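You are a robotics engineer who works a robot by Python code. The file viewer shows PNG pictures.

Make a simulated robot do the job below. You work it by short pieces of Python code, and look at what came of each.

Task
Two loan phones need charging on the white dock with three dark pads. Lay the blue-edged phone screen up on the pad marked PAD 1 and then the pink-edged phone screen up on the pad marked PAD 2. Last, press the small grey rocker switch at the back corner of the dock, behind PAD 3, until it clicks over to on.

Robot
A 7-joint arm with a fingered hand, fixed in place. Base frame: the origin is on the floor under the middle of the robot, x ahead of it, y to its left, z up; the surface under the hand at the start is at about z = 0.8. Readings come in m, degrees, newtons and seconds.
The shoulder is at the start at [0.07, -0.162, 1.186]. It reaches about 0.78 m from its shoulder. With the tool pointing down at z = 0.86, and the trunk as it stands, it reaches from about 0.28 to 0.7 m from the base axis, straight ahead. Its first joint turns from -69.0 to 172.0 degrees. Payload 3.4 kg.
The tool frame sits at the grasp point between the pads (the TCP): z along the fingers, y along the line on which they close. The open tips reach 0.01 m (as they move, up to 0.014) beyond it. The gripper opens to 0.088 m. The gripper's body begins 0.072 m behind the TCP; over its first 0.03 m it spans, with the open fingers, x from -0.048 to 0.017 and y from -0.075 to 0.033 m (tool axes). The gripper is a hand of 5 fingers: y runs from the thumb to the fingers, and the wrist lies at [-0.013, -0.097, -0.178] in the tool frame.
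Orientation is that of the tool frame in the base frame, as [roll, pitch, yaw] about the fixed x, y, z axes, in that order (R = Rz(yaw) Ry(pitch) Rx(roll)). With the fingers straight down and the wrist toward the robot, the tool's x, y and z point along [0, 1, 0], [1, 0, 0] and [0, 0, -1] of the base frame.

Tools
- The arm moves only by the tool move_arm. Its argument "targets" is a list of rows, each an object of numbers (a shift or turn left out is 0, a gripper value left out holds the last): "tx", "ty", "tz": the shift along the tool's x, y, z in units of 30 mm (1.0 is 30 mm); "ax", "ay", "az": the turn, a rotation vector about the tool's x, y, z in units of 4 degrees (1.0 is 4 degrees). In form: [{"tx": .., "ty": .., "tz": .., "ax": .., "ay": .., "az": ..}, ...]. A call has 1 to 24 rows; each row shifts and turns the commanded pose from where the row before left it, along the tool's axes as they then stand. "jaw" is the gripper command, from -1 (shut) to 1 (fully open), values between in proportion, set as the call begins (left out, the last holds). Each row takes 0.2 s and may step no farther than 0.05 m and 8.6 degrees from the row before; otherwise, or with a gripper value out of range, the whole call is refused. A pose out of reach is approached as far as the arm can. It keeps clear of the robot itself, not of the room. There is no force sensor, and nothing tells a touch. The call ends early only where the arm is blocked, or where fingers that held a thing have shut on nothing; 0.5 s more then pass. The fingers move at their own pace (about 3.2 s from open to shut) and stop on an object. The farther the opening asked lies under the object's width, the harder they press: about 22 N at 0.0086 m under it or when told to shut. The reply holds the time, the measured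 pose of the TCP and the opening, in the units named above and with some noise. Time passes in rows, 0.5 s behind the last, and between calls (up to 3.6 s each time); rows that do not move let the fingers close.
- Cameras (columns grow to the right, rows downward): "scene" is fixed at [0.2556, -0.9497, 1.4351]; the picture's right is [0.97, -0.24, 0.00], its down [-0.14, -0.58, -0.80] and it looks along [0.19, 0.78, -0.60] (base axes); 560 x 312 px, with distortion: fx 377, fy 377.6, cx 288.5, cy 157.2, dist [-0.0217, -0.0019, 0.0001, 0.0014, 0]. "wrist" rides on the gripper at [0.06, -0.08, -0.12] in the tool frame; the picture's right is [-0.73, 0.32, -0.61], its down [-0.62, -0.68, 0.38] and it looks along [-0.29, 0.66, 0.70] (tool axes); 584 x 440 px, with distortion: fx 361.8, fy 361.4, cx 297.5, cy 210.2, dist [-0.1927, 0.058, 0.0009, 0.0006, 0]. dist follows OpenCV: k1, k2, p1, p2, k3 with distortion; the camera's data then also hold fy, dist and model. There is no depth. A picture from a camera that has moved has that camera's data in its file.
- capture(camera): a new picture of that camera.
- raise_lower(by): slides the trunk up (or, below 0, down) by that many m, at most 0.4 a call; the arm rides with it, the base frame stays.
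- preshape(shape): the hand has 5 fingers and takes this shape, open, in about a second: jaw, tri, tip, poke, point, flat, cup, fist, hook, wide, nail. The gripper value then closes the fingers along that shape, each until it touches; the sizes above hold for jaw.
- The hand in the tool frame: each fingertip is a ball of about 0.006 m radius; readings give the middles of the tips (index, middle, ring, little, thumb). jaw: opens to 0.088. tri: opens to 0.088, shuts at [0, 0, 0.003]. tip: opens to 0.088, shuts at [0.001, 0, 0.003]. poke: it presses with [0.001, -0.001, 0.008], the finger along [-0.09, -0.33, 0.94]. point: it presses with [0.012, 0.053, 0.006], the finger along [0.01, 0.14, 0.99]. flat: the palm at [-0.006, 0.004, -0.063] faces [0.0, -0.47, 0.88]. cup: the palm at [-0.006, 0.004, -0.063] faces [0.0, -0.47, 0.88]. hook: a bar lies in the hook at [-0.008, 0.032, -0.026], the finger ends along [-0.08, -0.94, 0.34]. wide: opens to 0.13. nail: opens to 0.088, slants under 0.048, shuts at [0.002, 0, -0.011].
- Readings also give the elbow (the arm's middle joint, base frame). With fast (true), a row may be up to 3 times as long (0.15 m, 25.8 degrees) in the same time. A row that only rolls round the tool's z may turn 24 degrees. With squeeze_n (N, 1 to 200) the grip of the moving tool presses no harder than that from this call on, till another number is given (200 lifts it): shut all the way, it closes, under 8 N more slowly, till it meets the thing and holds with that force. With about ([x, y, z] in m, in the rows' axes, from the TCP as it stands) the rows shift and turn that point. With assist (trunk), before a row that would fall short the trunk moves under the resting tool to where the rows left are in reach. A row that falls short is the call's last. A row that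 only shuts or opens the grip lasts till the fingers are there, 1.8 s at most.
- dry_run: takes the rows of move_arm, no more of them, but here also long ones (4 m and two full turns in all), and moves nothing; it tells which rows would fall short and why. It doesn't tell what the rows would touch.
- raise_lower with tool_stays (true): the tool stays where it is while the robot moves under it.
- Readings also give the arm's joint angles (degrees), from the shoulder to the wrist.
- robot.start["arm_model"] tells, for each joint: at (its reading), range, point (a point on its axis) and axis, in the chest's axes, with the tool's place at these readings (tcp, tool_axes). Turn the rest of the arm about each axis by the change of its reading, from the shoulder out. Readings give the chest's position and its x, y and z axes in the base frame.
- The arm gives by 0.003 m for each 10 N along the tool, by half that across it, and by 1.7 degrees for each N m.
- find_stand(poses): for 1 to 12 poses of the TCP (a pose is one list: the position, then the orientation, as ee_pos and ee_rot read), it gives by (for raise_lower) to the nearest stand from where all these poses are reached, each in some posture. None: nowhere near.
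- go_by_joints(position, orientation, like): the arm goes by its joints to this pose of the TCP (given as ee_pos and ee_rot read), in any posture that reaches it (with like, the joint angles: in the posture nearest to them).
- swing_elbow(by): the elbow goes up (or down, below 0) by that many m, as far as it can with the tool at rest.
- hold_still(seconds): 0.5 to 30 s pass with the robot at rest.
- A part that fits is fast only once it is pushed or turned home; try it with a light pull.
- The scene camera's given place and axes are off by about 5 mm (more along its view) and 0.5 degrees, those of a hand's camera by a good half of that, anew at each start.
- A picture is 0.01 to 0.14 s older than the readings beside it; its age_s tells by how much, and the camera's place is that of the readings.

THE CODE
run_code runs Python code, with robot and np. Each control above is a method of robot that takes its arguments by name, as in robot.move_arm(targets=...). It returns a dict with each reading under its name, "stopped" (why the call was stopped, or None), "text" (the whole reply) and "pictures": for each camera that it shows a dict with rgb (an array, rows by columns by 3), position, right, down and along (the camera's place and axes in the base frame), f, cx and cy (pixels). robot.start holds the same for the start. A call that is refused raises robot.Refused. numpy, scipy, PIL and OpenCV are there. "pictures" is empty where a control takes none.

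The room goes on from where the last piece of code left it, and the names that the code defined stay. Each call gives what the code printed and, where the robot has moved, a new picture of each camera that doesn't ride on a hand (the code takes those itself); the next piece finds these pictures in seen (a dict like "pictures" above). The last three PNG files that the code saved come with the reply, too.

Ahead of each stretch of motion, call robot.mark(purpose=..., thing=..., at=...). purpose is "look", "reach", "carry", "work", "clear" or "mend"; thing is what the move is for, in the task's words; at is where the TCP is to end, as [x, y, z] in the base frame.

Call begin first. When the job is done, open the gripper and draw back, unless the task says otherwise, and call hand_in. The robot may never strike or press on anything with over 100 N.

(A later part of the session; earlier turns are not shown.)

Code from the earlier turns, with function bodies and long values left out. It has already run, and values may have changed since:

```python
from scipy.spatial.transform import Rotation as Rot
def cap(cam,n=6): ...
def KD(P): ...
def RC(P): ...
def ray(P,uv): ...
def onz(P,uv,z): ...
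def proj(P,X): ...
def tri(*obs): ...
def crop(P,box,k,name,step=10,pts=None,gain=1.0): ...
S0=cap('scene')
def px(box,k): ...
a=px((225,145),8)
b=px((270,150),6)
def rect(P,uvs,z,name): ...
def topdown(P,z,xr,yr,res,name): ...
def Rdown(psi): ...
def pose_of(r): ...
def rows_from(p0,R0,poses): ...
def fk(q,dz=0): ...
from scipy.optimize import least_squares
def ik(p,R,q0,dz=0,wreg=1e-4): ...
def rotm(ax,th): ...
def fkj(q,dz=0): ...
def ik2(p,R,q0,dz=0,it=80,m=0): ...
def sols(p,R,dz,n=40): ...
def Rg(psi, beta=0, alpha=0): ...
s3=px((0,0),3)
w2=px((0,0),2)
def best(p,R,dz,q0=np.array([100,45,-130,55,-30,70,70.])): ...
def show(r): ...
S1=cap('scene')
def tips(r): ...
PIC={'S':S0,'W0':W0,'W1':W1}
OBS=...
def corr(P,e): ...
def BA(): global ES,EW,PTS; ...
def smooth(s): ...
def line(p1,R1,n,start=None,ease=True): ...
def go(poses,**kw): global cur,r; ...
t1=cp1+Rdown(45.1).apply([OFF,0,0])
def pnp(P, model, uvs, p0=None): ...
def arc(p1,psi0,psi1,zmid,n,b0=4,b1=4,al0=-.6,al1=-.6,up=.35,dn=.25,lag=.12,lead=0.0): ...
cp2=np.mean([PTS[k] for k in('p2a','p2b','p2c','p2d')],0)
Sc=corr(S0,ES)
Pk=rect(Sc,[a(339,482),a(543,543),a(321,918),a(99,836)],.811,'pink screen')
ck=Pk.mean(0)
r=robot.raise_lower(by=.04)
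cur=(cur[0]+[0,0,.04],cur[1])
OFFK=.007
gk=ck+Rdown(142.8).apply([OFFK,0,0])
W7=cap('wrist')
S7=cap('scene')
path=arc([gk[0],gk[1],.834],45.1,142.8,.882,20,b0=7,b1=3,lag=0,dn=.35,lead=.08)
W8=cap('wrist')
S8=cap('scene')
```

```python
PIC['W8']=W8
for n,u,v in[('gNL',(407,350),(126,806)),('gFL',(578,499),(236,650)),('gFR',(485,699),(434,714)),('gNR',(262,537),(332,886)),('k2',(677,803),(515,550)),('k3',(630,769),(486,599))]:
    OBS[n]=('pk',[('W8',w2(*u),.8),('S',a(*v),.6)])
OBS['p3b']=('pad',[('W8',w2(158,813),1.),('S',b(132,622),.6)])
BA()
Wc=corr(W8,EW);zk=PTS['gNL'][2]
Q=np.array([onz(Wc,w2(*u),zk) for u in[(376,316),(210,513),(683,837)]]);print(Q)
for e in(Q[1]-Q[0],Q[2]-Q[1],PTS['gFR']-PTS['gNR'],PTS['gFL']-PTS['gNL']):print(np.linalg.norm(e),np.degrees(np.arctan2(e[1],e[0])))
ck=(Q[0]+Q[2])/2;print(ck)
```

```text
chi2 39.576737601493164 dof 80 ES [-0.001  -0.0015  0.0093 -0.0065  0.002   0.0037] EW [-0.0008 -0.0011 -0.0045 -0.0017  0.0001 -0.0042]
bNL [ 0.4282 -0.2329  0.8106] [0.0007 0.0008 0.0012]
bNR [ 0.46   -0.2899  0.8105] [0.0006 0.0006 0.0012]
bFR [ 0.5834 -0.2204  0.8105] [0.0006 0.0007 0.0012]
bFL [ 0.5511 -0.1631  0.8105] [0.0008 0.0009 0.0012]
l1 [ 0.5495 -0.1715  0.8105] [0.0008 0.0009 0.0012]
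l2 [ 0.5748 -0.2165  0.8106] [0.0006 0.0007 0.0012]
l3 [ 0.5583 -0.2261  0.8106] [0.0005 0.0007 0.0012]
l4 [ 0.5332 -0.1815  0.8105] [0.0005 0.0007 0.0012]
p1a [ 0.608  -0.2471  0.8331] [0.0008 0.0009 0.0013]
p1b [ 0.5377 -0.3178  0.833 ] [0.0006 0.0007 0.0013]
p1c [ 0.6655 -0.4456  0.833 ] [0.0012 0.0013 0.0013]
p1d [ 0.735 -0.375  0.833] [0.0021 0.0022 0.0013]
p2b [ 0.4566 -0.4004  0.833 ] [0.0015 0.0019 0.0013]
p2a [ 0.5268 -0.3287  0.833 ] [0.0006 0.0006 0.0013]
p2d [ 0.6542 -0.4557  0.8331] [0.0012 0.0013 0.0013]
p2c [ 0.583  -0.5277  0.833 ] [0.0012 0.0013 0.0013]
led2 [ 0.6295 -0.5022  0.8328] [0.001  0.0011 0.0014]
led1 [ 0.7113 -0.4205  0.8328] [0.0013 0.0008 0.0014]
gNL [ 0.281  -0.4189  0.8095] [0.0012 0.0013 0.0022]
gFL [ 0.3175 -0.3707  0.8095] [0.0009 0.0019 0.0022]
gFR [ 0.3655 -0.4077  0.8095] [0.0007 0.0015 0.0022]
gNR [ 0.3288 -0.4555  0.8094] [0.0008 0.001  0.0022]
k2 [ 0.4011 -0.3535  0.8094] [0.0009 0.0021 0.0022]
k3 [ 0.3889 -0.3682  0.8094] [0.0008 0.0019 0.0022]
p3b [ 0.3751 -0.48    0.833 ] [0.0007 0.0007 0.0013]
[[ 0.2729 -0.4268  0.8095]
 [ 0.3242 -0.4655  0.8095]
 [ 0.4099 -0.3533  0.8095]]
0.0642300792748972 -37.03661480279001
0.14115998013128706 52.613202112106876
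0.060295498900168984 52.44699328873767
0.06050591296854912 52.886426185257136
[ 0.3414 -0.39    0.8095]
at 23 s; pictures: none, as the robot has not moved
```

```python
ck=np.array([.3415,-.3905,.8100]);OFFK=.006;gk=ck+Rdown(142.7).apply([OFFK,0,0])-[-.0004,.001,0];Rk=Rg(142.7,3,-.6)
cp2=np.mean([PTS[k] for k in('p2a','p2b','p2c','p2d')],0);t2=cp2+Rdown(45.2).apply([OFFK,0,0])
d=robot.dry_run(targets=rows_from(*cur,[([gk[0],gk[1],.8093],Rk),([gk[0],gk[1],.862],Rk),([t2[0],t2[1],.865],Rg(45.2,4.5,-.6)),([t2[0],t2[1],.839],Rg(45.2,4.5,-.6))]));print(d['text'])
go(line([gk[0],gk[1],.8093],Rk,5));print(tips(r))
go([cur]*2,jaw=-1,squeeze_n=20);print(tips(r))
W9=cap('wrist');r9=r
KN=('gNL','gNR','gFR','gFL','k2','k3');Mk=np.array([PTS[k] for k in KN])
crop(W9,(0,0,584,440),2,'w.png',20,pts=proj(corr(W9,EW),Mk))
```

```text
every row is in reach
fingertips at the last pose, as now bent (base frame): [[0.58, -0.385, 0.837], [0.589, -0.395, 0.838], [0.56, -0.439, 0.887], [0.565, -0.446, 0.894], [0.519, -0.456, 0.837]]
{'stopped': None, 't': 24.8, 'ee_pos': [0.3392, -0.3949, 0.81], 'ee_rot': [179.6, 3.0, -127.2], 'grip_width': 0.0788, 'fingertips': [[0.0074, 0.0458, 0.0025], [-0.0076, 0.0457, 0.003], [-0.0212, -0.0061, -0.0457], [-0.0298, -0.0064, -0.0523], [-0.0005, -0.0472, 0.0024]], 'joint angles': [77.8, 60.7, -128.2, 65.9, -47.9, 74.9, 22.9], 'elbow': [0.2326, -0.419, 1.1725], 'chest position': [0.0003, -0.0044, 1.2262]}
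err [0.0009 0.0014 0.0007] [-0.1209 -0.159   0.0895]
[[ 0.2983 -0.373   0.8074]
 [ 0.3075 -0.3611  0.8077]
 [ 0.3557 -0.3838  0.8567]
 [ 0.3609 -0.3775  0.8637]
 [ 0.3772 -0.4229  0.8073]]
{'stopped': None, 't': 26.5, 'ee_pos': [0.3388, -0.3943, 0.8097], 'ee_rot': [179.6, 2.9, -127.1], 'grip_width': 0.0673, 'fingertips': [[0.0075, 0.0397, 0.0029], [-0.0079, 0.0382, 0.0025], [-0.021, -0.0058, -0.0504], [-0.03, -0.0065, -0.0572], [0.0, -0.0393, 0.0027]], 'joint angles': [77.7, 60.7, -128.2, 65.8, -47.9, 75.0, 22.7], 'elbow': [0.2326, -0.419, 1.1725], 'chest position': [0.0003, -0.0044, 1.2262]}
err [0.0005 0.002  0.0004] [-0.2004 -0.0986  0.1897]
[[ 0.3027 -0.3762  0.8067]
 [ 0.3131 -0.3649  0.8079]
 [ 0.3548 -0.3833  0.8611]
 [ 0.3606 -0.3769  0.8683]
 [ 0.3702 -0.4179  0.8067]]
at 26 s; pictures: scene, w.png
```

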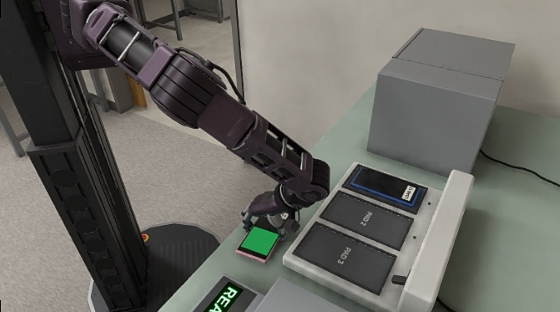

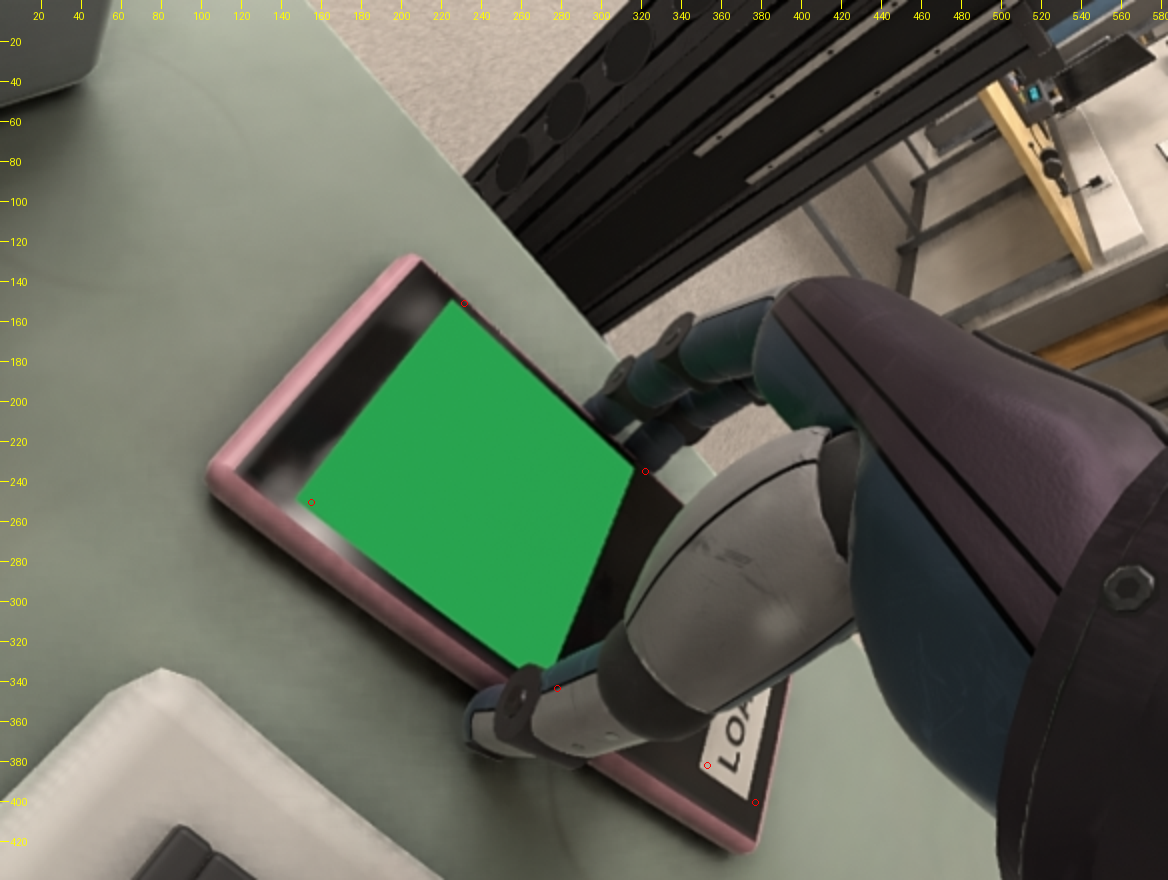

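```python
t2=cp2+Rdown(45.2).apply([.004,0,0])-[.001,.001,0]
robot.mark(purpose='carry',thing='pink-edged phone',at=[float(t2[0]),float(t2[1]),.840])
path=arc([t2[0],t2[1],.857],142.7,45.2,.866,24,b0=3,b1=4.5,up=.38,lag=.27,dn=.2)
d=robot.dry_run(targets=rows_from(*cur,path));print(d['text'])
if 'every row' in d['text']:
    go(path)
    W10=cap('wrist');S10=cap('scene');r10=r
    crop(W10,(0,0,584,440),2,'w.png',20,gain=1.3,pts=proj(corr(W10,EW),[PTS[k] for k in('p1a','p1b','p2a','p2b','p2c','p2d','led2')]))
    crop(S10,(270,150,490,312),6,'b.png')
```

```text
every row is in reach
fingertips at the last pose, as now bent (base frame): [[0.574, -0.391, 0.855], [0.586, -0.402, 0.856], [0.56, -0.441, 0.91], [0.565, -0.448, 0.917], [0.525, -0.452, 0.854]]
{'stopped': None, 't': 31.9, 'ee_pos': [0.5523, -0.4261, 0.857], 'ee_rot': [179.2, 4.5, 135.1], 'grip_width': 0.0649, 'fingertips': [[0.0075, 0.0397, 0.0029], [-0.0073, 0.039, 0.0031], [-0.0211, -0.0047, -0.0544], [-0.0305, -0.0044, -0.0588], [0.0001, -0.0398, 0.0024]], 'joint angles': [74.4, 50.9, -117.7, 35.4, -15.6, 48.6, 84.4], 'elbow': [0.2732, -0.3872, 1.1545], 'chest position': [0.0018, -0.0037, 1.2263]}
err [0.001  0.0002 0.    ] [ 0.1414 -0.1406 -0.0843]
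at 32 s; pictures: scene, w.png, b.png
```

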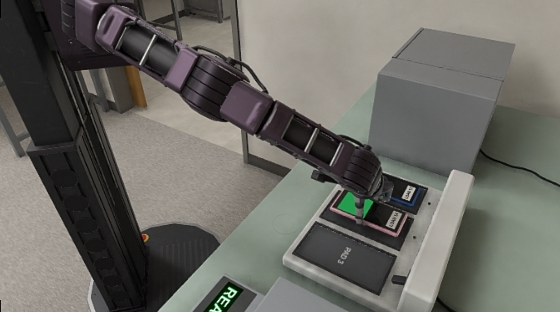

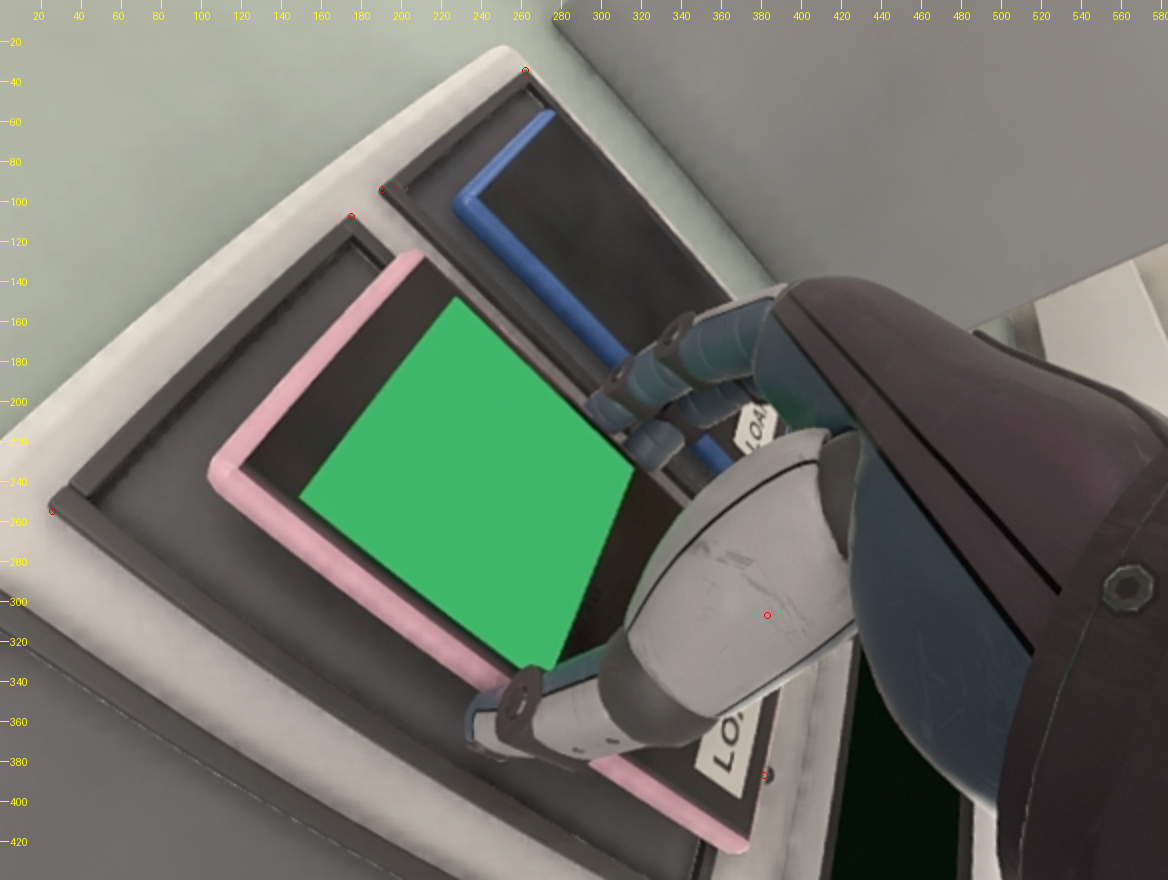

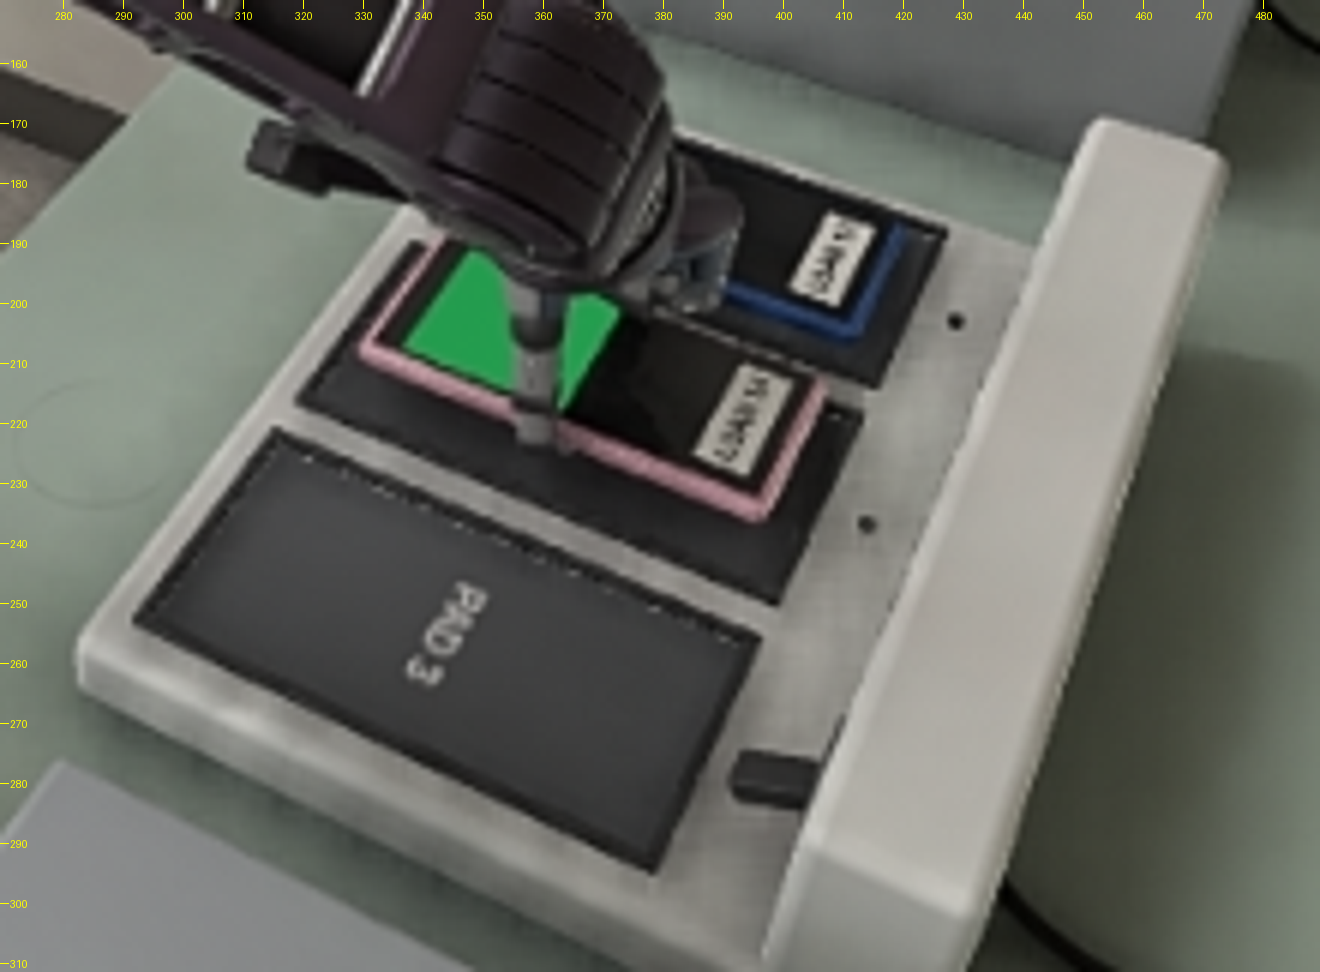

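```python
Wc=corr(W10,EW);ck0=np.array([.3414,-.39,.8095])
res=least_squares(pnp(Wc,Mk,[w2(456,296),w2(299,497),None,w2(635,468),w2(740,800),w2(694,765)],ck0),np.r_[cp2+[0,0,.025],0,0,-1.7]);Rp=Rot.from_rotvec(res.x[3:])
L=Rp.apply(Rdown(142.7).apply([1,0,0]))
print('phone',res.x[:3],'pad',cp2,'normal',Rdown(45.2).inv().apply(Rp.apply([0,0,1])),'long',L,np.degrees(np.arctan2(L[1],L[0])),res.cost)
```

```text
phone [ 0.5555 -0.4278  0.8586] pad [ 0.5552 -0.4281  0.833 ] normal [-0.001  -0.0065 -1.    ] long [-0.7115  0.7027  0.001 ] 135.35698726326103 0.18594924898648638
at 32 s; pictures: none, as the robot has not moved
```

```python
go(line([t2[0],t2[1],.8387],cur[1],6));print(tips(r))
W11=cap('wrist');S11=cap('scene')
crop(W11,(0,0,584,440),2,'w.png',20,gain=1.3)
crop(S11,(270,150,490,312),6,'b.png')
# super-resolved switch
Sall=dict(S0);Sall['rgb']=np.mean([P['rgb'].astype(float) for P in(S0,S1,S8,S10,S11)],0)
crop(Sall,(370,250,440,312),16,'c.png',5,gain=1.6)
```

```text
{'stopped': None, 't': 33.3, 'ee_pos': [0.5529, -0.4245, 0.8406], 'ee_rot': [179.2, 4.5, 135.1], 'grip_width': 0.0645, 'fingertips': [[0.0075, 0.0397, 0.0029], [-0.0073, 0.039, 0.0031], [-0.0211, -0.0047, -0.0544], [-0.0305, -0.0044, -0.0588], [0.0001, -0.0398, 0.0024]], 'joint angles': [69.9, 47.4, -115.4, 27.9, -13.4, 51.2, 81.5], 'elbow': [0.2798, -0.3703, 1.139], 'chest position': [0.0017, -0.0034, 1.2264]}
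err [0.0016 0.0018 0.0019] [ 0.1414 -0.1406 -0.0843]
[[ 0.5758 -0.3912  0.8377]
 [ 0.5858 -0.4021  0.8386]
 [ 0.5609 -0.4402  0.8964]
 [ 0.5675 -0.4464  0.9015]
 [ 0.5249 -0.4528  0.8376]]
at 33 s; pictures: scene, w.png, b.png, c.png
```

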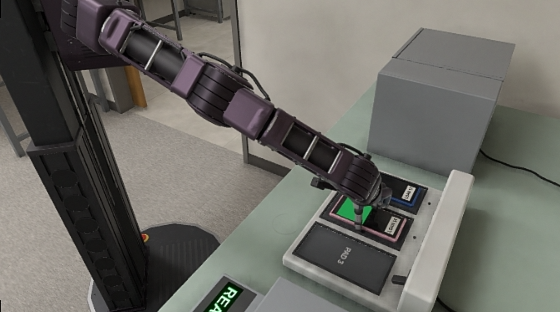

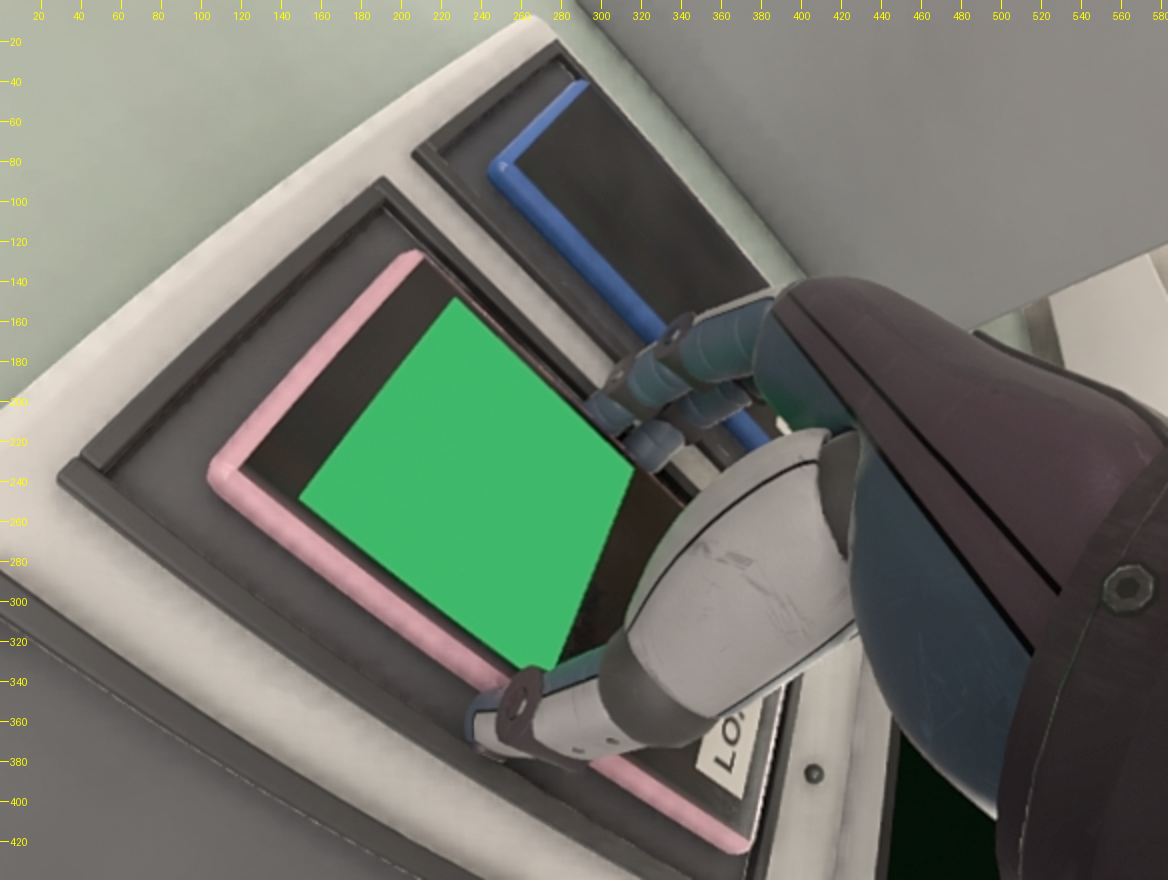

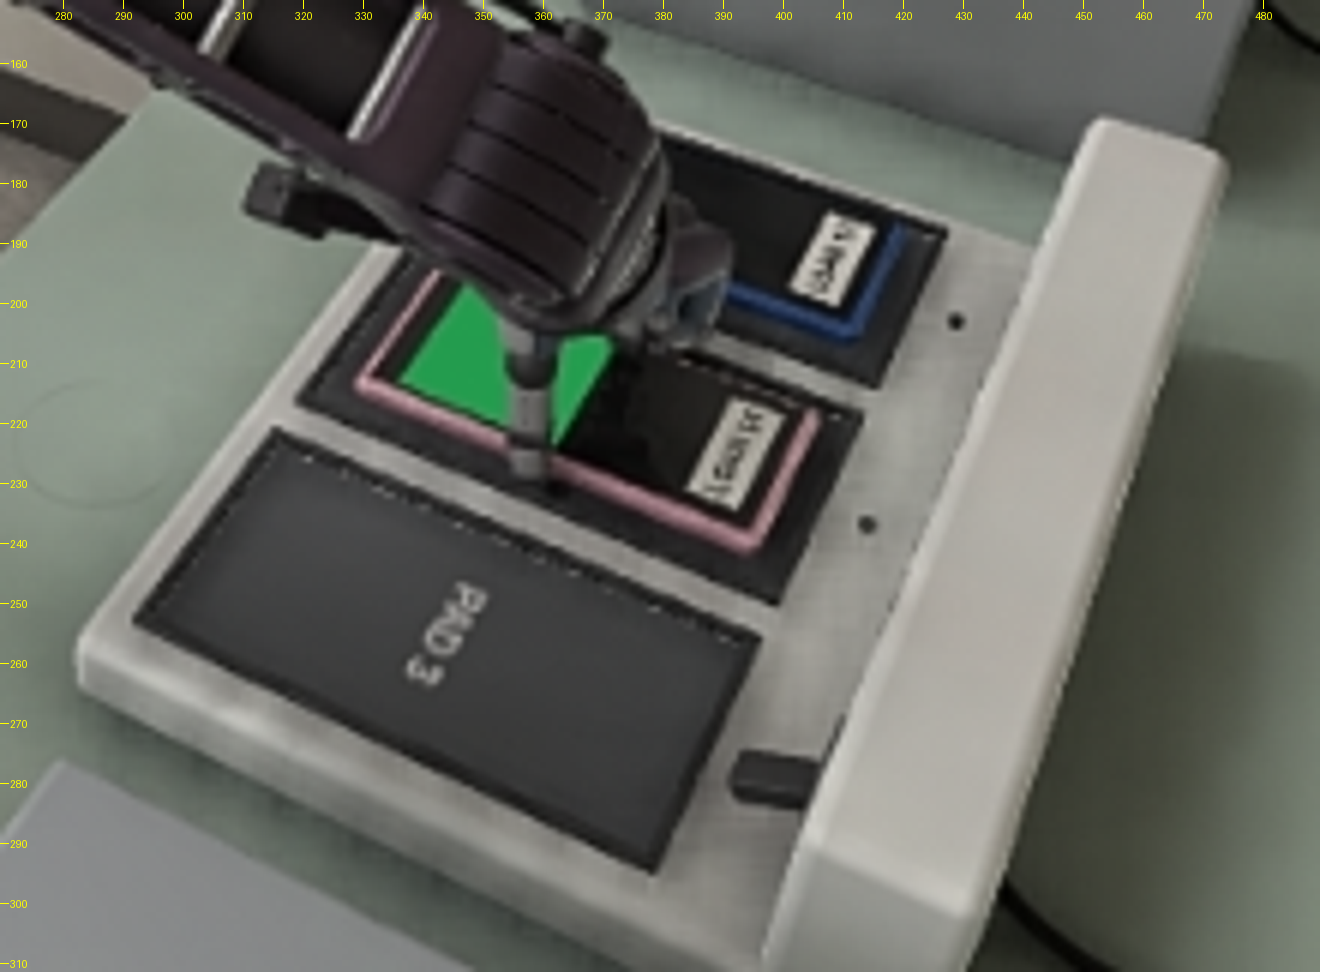

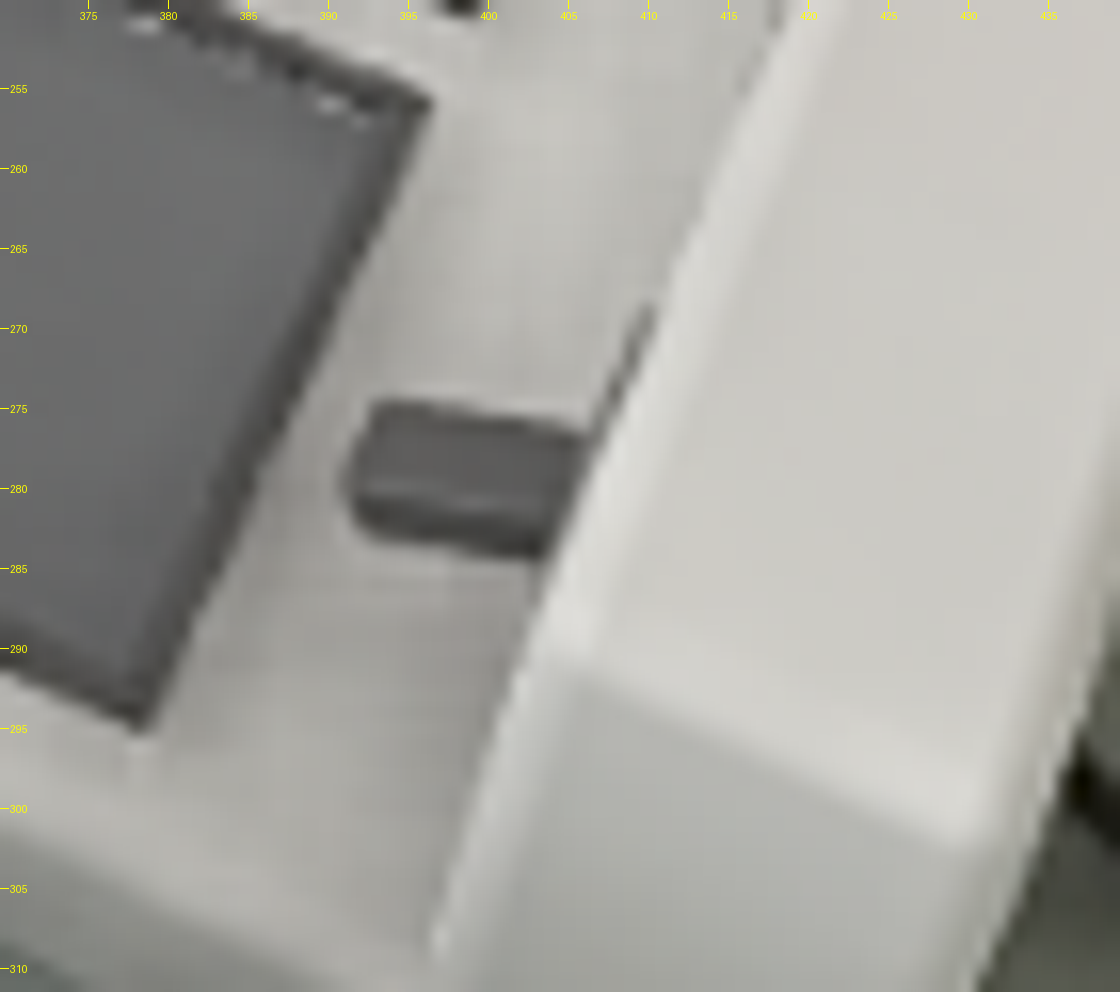

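```python
Sc=corr(S0,ES);U=np.array([np.cos(np.radians(-44.8)),np.sin(np.radians(-44.8)),0]);V=np.array([-U[1],U[0],0]);O=np.array([cp2[0],cp2[1],0])
def dk(X):X=np.array(X)-O;return np.array([X@U,X@V,X[2]])
def bs(u,v,z):return O+U*u+V*v+[0,0,z]
cs=px((370,250),16)
print('led',dk(PTS['led2']),'wall foot',dk(onz(Sc,cs(432,945),.83)),dk(onz(corr(W11,EW),w2(836,800),.83)))
for z in(.835,.84,.845):print(z,[dk(onz(Sc,cs(*u),z)) for u in[(375,400),(342,485),(588,432),(565,512)]])
for z in(.88,.89,.9):print(z,dk(onz(Sc,cs(550,650),z)))
tipP=np.array([.012,.053,.006])
for psi in(-45,-35,-25,-15):
  for al in(0,-8):
    R=Rg(psi,0,al);p=bs(.112,-.117,.84)-R.apply(tipP);print(psi,al,'finger dir',R.apply([.01,.14,.99])@U,best(p,R,.04,np.array([70,50,-115,40,-15,50,150.])),robot.dry_run(targets=rows_from(*cur,[(cur[0]+[0,0,.05],cur[1]),(p+[0,0,.05],R),(p,R)]))['text'][:110])
```

```text
led [ 0.1049 -0.0001  0.8328] wall foot [ 0.1248 -0.1723  0.83  ] [ 0.1214 -0.0014  0.83  ]
0.835 [array([ 0.0974, -0.1122,  0.835 ]), array([ 0.0979, -0.1252,  0.835 ]), array([ 0.12  , -0.1039,  0.835 ]), array([ 0.1209, -0.1157,  0.835 ])]
0.84 [array([ 0.0978, -0.1161,  0.84  ]), array([ 0.0983, -0.129 ,  0.84  ]), array([ 0.1202, -0.1079,  0.84  ]), array([ 0.1212, -0.1196,  0.84  ])]
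0.845 [array([ 0.0983, -0.12  ,  0.845 ]), array([ 0.0987, -0.1328,  0.845 ]), array([ 0.1205, -0.1118,  0.845 ]), array([ 0.1214, -0.1234,  0.845 ])]
0.88 [ 0.1268 -0.1674  0.88  ]
0.89 [ 0.1272 -0.1748  0.89  ]
0.9 [ 0.1277 -0.1822  0.9   ]
-45 0 finger dir 0.140034053586243 None would fall short: row 2, 3 (row 2: joint 5, 7 at its end (1 is at the shoulder); short by 0.023 m and 16.0 deg
-45 -8 finger dir 0.2764521220499076 None would fall short: row 2, 3 (row 2: joint 5, 7 at its end (1 is at the shoulder); short by 0.023 m and 16.0 deg
-35 0 finger dir 0.13625501079602842 None every row is in reach
fingertips at the last pose, as now bent (base frame): [[0.54, -0.583, 0.844], [0.531, -
-35 -8 finger dir 0.2706832719389546 None every row is in reach
fingertips at the last pose, as now bent (base frame): [[0.539, -0.583, 0.842], [0.531, 
-25 0 finger dir 0.12833592845113875 (9, array([  78.2757,   60.7888, -134.1475,   43.3464,  -34.9918,   14.6122,
        163.    ])) every row is in reach
fingertips at the last pose, as now bent (base frame): [[0.539, -0.586, 0.844], [0.533, 
-25 -8 finger dir 0.256689847582481 (15, array([  75.268 ,   64.2978, -130.4635,   50.7919,  -31.8496,    1.3867,
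        157.    ])) every row is in reach
fingertips at the last pose, as now bent (base frame): [[0.539, -0.586, 0.842], [0.532, 
-15 0 finger dir 0.11651742386137454 (20, array([  66.5325,   58.8562, -115.1302,   28.3634,  -22.4945,   27.8042,
        133.5765])) every row is in reach
fingertips at the last pose, as now bent (base frame): [[0.539, -0.588, 0.844], [0.535, 
-15 -8 finger dir 0.234897032098544 (20, array([  58.7277,   64.0957, -101.3213,   38.1536,  -18.4501,   17.0448,
        122.4465])) every row is in reach
fingertips at the last pose, as now bent (base frame): [[0.539, -0.588, 0.842], [0.535,
at 33 s; pictures: scene
```

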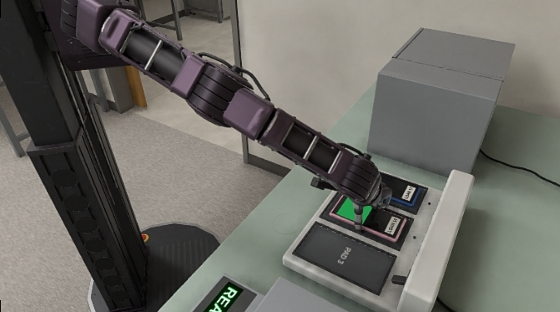

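```python
print('box foot',dk(onz(corr(W8,EW),w2(78,160),.801)),dk(onz(corr(W8,EW),w2(2,190),.801)))
for z in(.9,.95,1.0,1.05):print(z,dk(onz(Sc,s3(840,830),z)))
robot.mark(purpose='clear',thing='pink-edged phone',at=[float(t2[0]),float(t2[1]),.885])
go([cur],jaw=.69)
go(line(cur[0]+[0,0,.046],cur[1],5))
robot.mark(purpose='reach',thing='small grey rocker switch',at=[float(x) for x in bs(.11,-.125,.855)-Rg(-20,0,-8).apply(tipP)])
r=robot.preshape(shape='point');show(r)
W12=cap('wrist');S12=cap('scene');r12=r
crop(W12,(0,0,584,440),2,'w.png',20,gain=1.3)
crop(S12,(270,130,490,312),6,'b.png')
def virt(p,R):
    p0,R0=pose_of(r12);Q=corr(W12,EW);T=R*R0.inv();Q['position']=p+T.apply(Q['position']-p0)
    for k in('right','down','along'):Q[k]=T.apply(Q[k])
    return Q
for psi in(-10,-20,-30):
  for tp in[(.07,-.125,.90),(.09,-.125,.90),(.07,-.10,.90)]:
    R=Rg(psi,0,-8);p=bs(*tp)-R.apply(tipP);print(psi,tp,proj(virt(p,R),[bs(.11,-.12,.84),bs(.11,-.14,.865)]).round().tolist(),'wrist',dk(p+R.apply([-.013,-.097,-.178])))
```

```text
box foot [-0.1736 -0.2699  0.801 ] [-0.1554 -0.2702  0.801 ]
0.9 [-0.0563 -0.2614  0.9   ]
0.95 [-0.0368 -0.2909  0.95  ]
1.0 [-0.0174 -0.3204  1.    ]
1.05 [ 0.002  -0.3499  1.05  ]
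{'stopped': None, 't': 34.6, 'ee_pos': [0.5514, -0.4255, 0.8401], 'ee_rot': [179.0, 4.6, 135.1], 'grip_width': 0.0721, 'fingertips': [[0.007, 0.0399, 0.005], [-0.0076, 0.0415, 0.0041], [-0.0211, -0.0047, -0.0544], [-0.0305, -0.0044, -0.0588], [-0.0006, -0.0391, 0.0024]], 'joint angles': [69.8, 47.5, -115.1, 27.6, -13.2, 51.4, 81.3], 'elbow': [0.281, -0.3705, 1.1359], 'chest position': [0.0001, -0.0029, 1.2263]}
err [0.0001 0.0008 0.0014] [ 0.2122 -0.3521 -0.0683]
{'stopped': None, 't': 36.1, 'ee_pos': [0.5501, -0.4268, 0.8853], 'ee_rot': [179.2, 4.7, 135.2], 'grip_width': 0.0756, 'fingertips': [[0.0068, 0.0442, 0.0032], [-0.0069, 0.0441, 0.003], [-0.0209, -0.0062, -0.0478], [-0.0314, -0.0069, -0.0515], [-0.0002, -0.0438, 0.0028]], 'joint angles': [82.9, 54.4, -125.6, 43.9, -14.9, 46.1, 87.0], 'elbow': [0.2644, -0.3984, 1.1865], 'chest position': [0.0011, -0.0035, 1.2255]}
err [-0.0012 -0.0005  0.0006] [ 0.0005 -0.2824  0.016 ]
{'stopped': None, 't': 37.7, 'ee_pos': [0.5501, -0.4266, 0.8851], 'ee_rot': [179.2, 4.6, 135.2], 'grip_width': 0.0, 'fingertips': [[0.011, 0.05, 0.0026], [-0.0081, -0.006, -0.0456], [-0.0208, -0.0097, -0.0472], [-0.0314, -0.0089, -0.0516], [0.0156, 0.0292, -0.0232]], 'joint angles': [82.8, 54.4, -125.5, 43.8, -14.9, 46.1, 87.0], 'elbow': [0.2649, -0.399, 1.1856], 'chest position': [0.0011, -0.0035, 1.2255]}
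-10 (0.07, -0.125, 0.9) [[275.0, 221.0], [312.0, 230.0]] wrist [-0.0587 -0.2449  1.0613]
-10 (0.09, -0.125, 0.9) [[256.0, 226.0], [293.0, 237.0]] wrist [-0.0387 -0.2449  1.0613]
-10 (0.07, -0.1, 0.9) [[291.0, 252.0], [329.0, 264.0]] wrist [-0.0587 -0.2199  1.0613]
-20 (0.07, -0.125, 0.9) [[270.0, 213.0], [308.0, 221.0]] wrist [-0.0776 -0.2207  1.0613]
-20 (0.09, -0.125, 0.9) [[253.0, 222.0], [293.0, 231.0]] wrist [-0.0576 -0.2207  1.0613]
-20 (0.07, -0.1, 0.9) [[289.0, 242.0], [329.0, 251.0]] wrist [-0.0776 -0.1957  1.0613]
-30 (0.07, -0.125, 0.9) [[263.0, 206.0], [304.0, 211.0]] wrist [-0.092  -0.1937  1.0613]
-30 (0.09, -0.125, 0.9) [[249.0, 219.0], [291.0, 225.0]] wrist [-0.072  -0.1937  1.0613]
-30 (0.07, -0.1, 0.9) [[286.0, 232.0], [327.0, 239.0]] wrist [-0.092  -0.1687  1.0613]
at 38 s; pictures: scene, w.png, b.png
```

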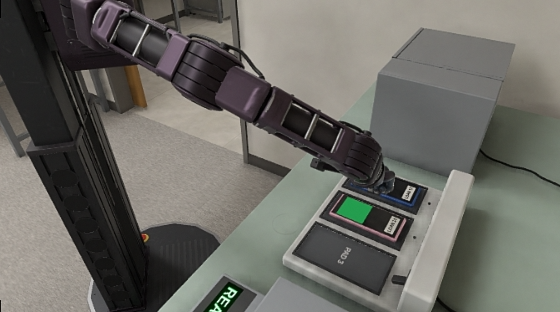

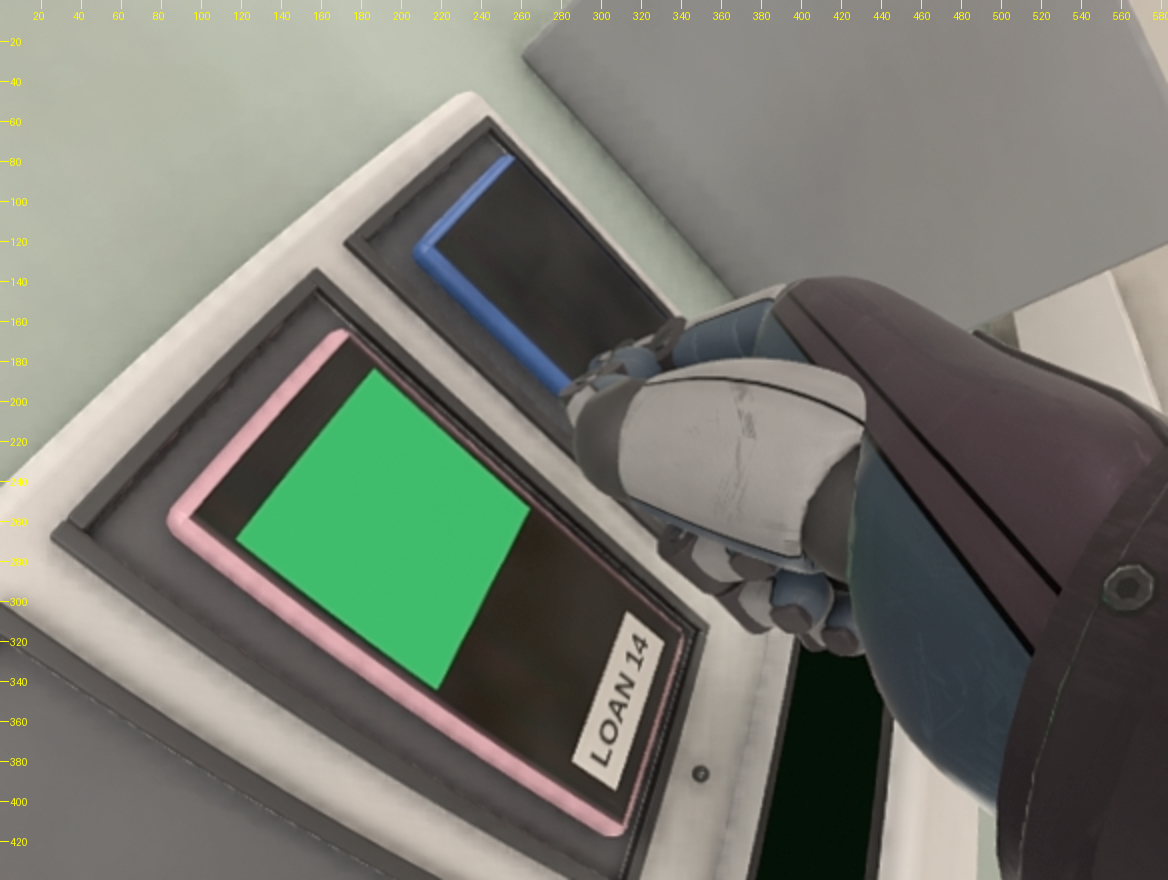

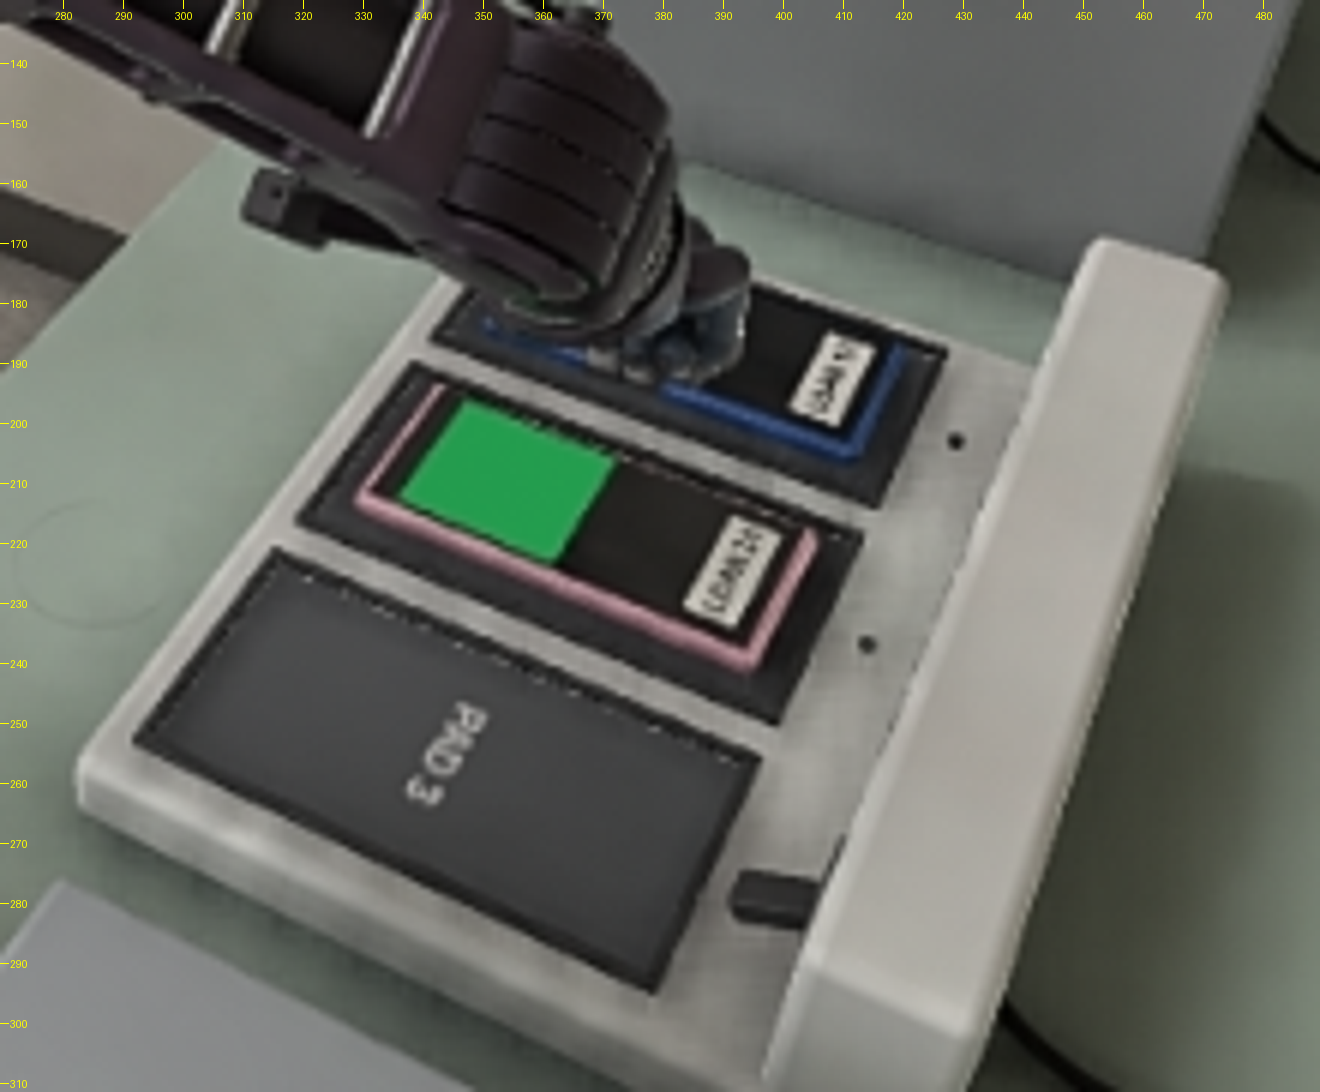

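```python
R=Rg(-10,0,-8);p=bs(.08,-.062,.90)-R.apply(tipP);print(proj(virt(p,R),[bs(.11,-.12,.84),bs(.11,-.14,.865)]).round().tolist())
path=line(p,R,12);d=robot.dry_run(targets=rows_from(*cur,path));print(d['text'])
if 'every row' in d['text']:
    go(path)
    W13=cap('wrist');S13=cap('scene');r13=r
    crop(W13,(0,0,584,440),2,'w.png',20,gain=1.3,pts=proj(corr(W13,EW),[PTS[k] for k in('p2c','p2d','led2','led1')]))
    crop(W13,(240,230,400,380),7,'a.png',10,gain=1.6)
```

```text
[[308.0, 305.0], [349.0, 321.0]]
every row is in reach
fingertips at the last pose, as now bent (base frame): [[0.566, -0.527, 0.904], [0.501, -0.535, 0.944], [0.496, -0.547, 0.945], [0.494, -0.558, 0.949], [0.542, -0.518, 0.926]]
{'stopped': None, 't': 40.7, 'ee_pos': [0.5139, -0.5304, 0.8986], 'ee_rot': [171.9, -0.1, 80.1], 'grip_width': 0.0, 'fingertips': [[0.0108, 0.0493, 0.0021], [-0.0083, -0.006, -0.048], [-0.021, -0.008, -0.0524], [-0.0305, -0.008, -0.0569], [0.0161, 0.0263, -0.0229]], 'joint angles': [99.6, 69.0, -146.0, 66.9, -32.3, 5.3, 146.3], 'elbow': [0.1994, -0.4443, 1.2229], 'chest position': [0.0007, -0.0038, 1.2254]}
err [0.0003 0.0006 0.    ] [ 0.0812 -0.1158  0.0999]
at 41 s; pictures: scene, w.png, a.png
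```

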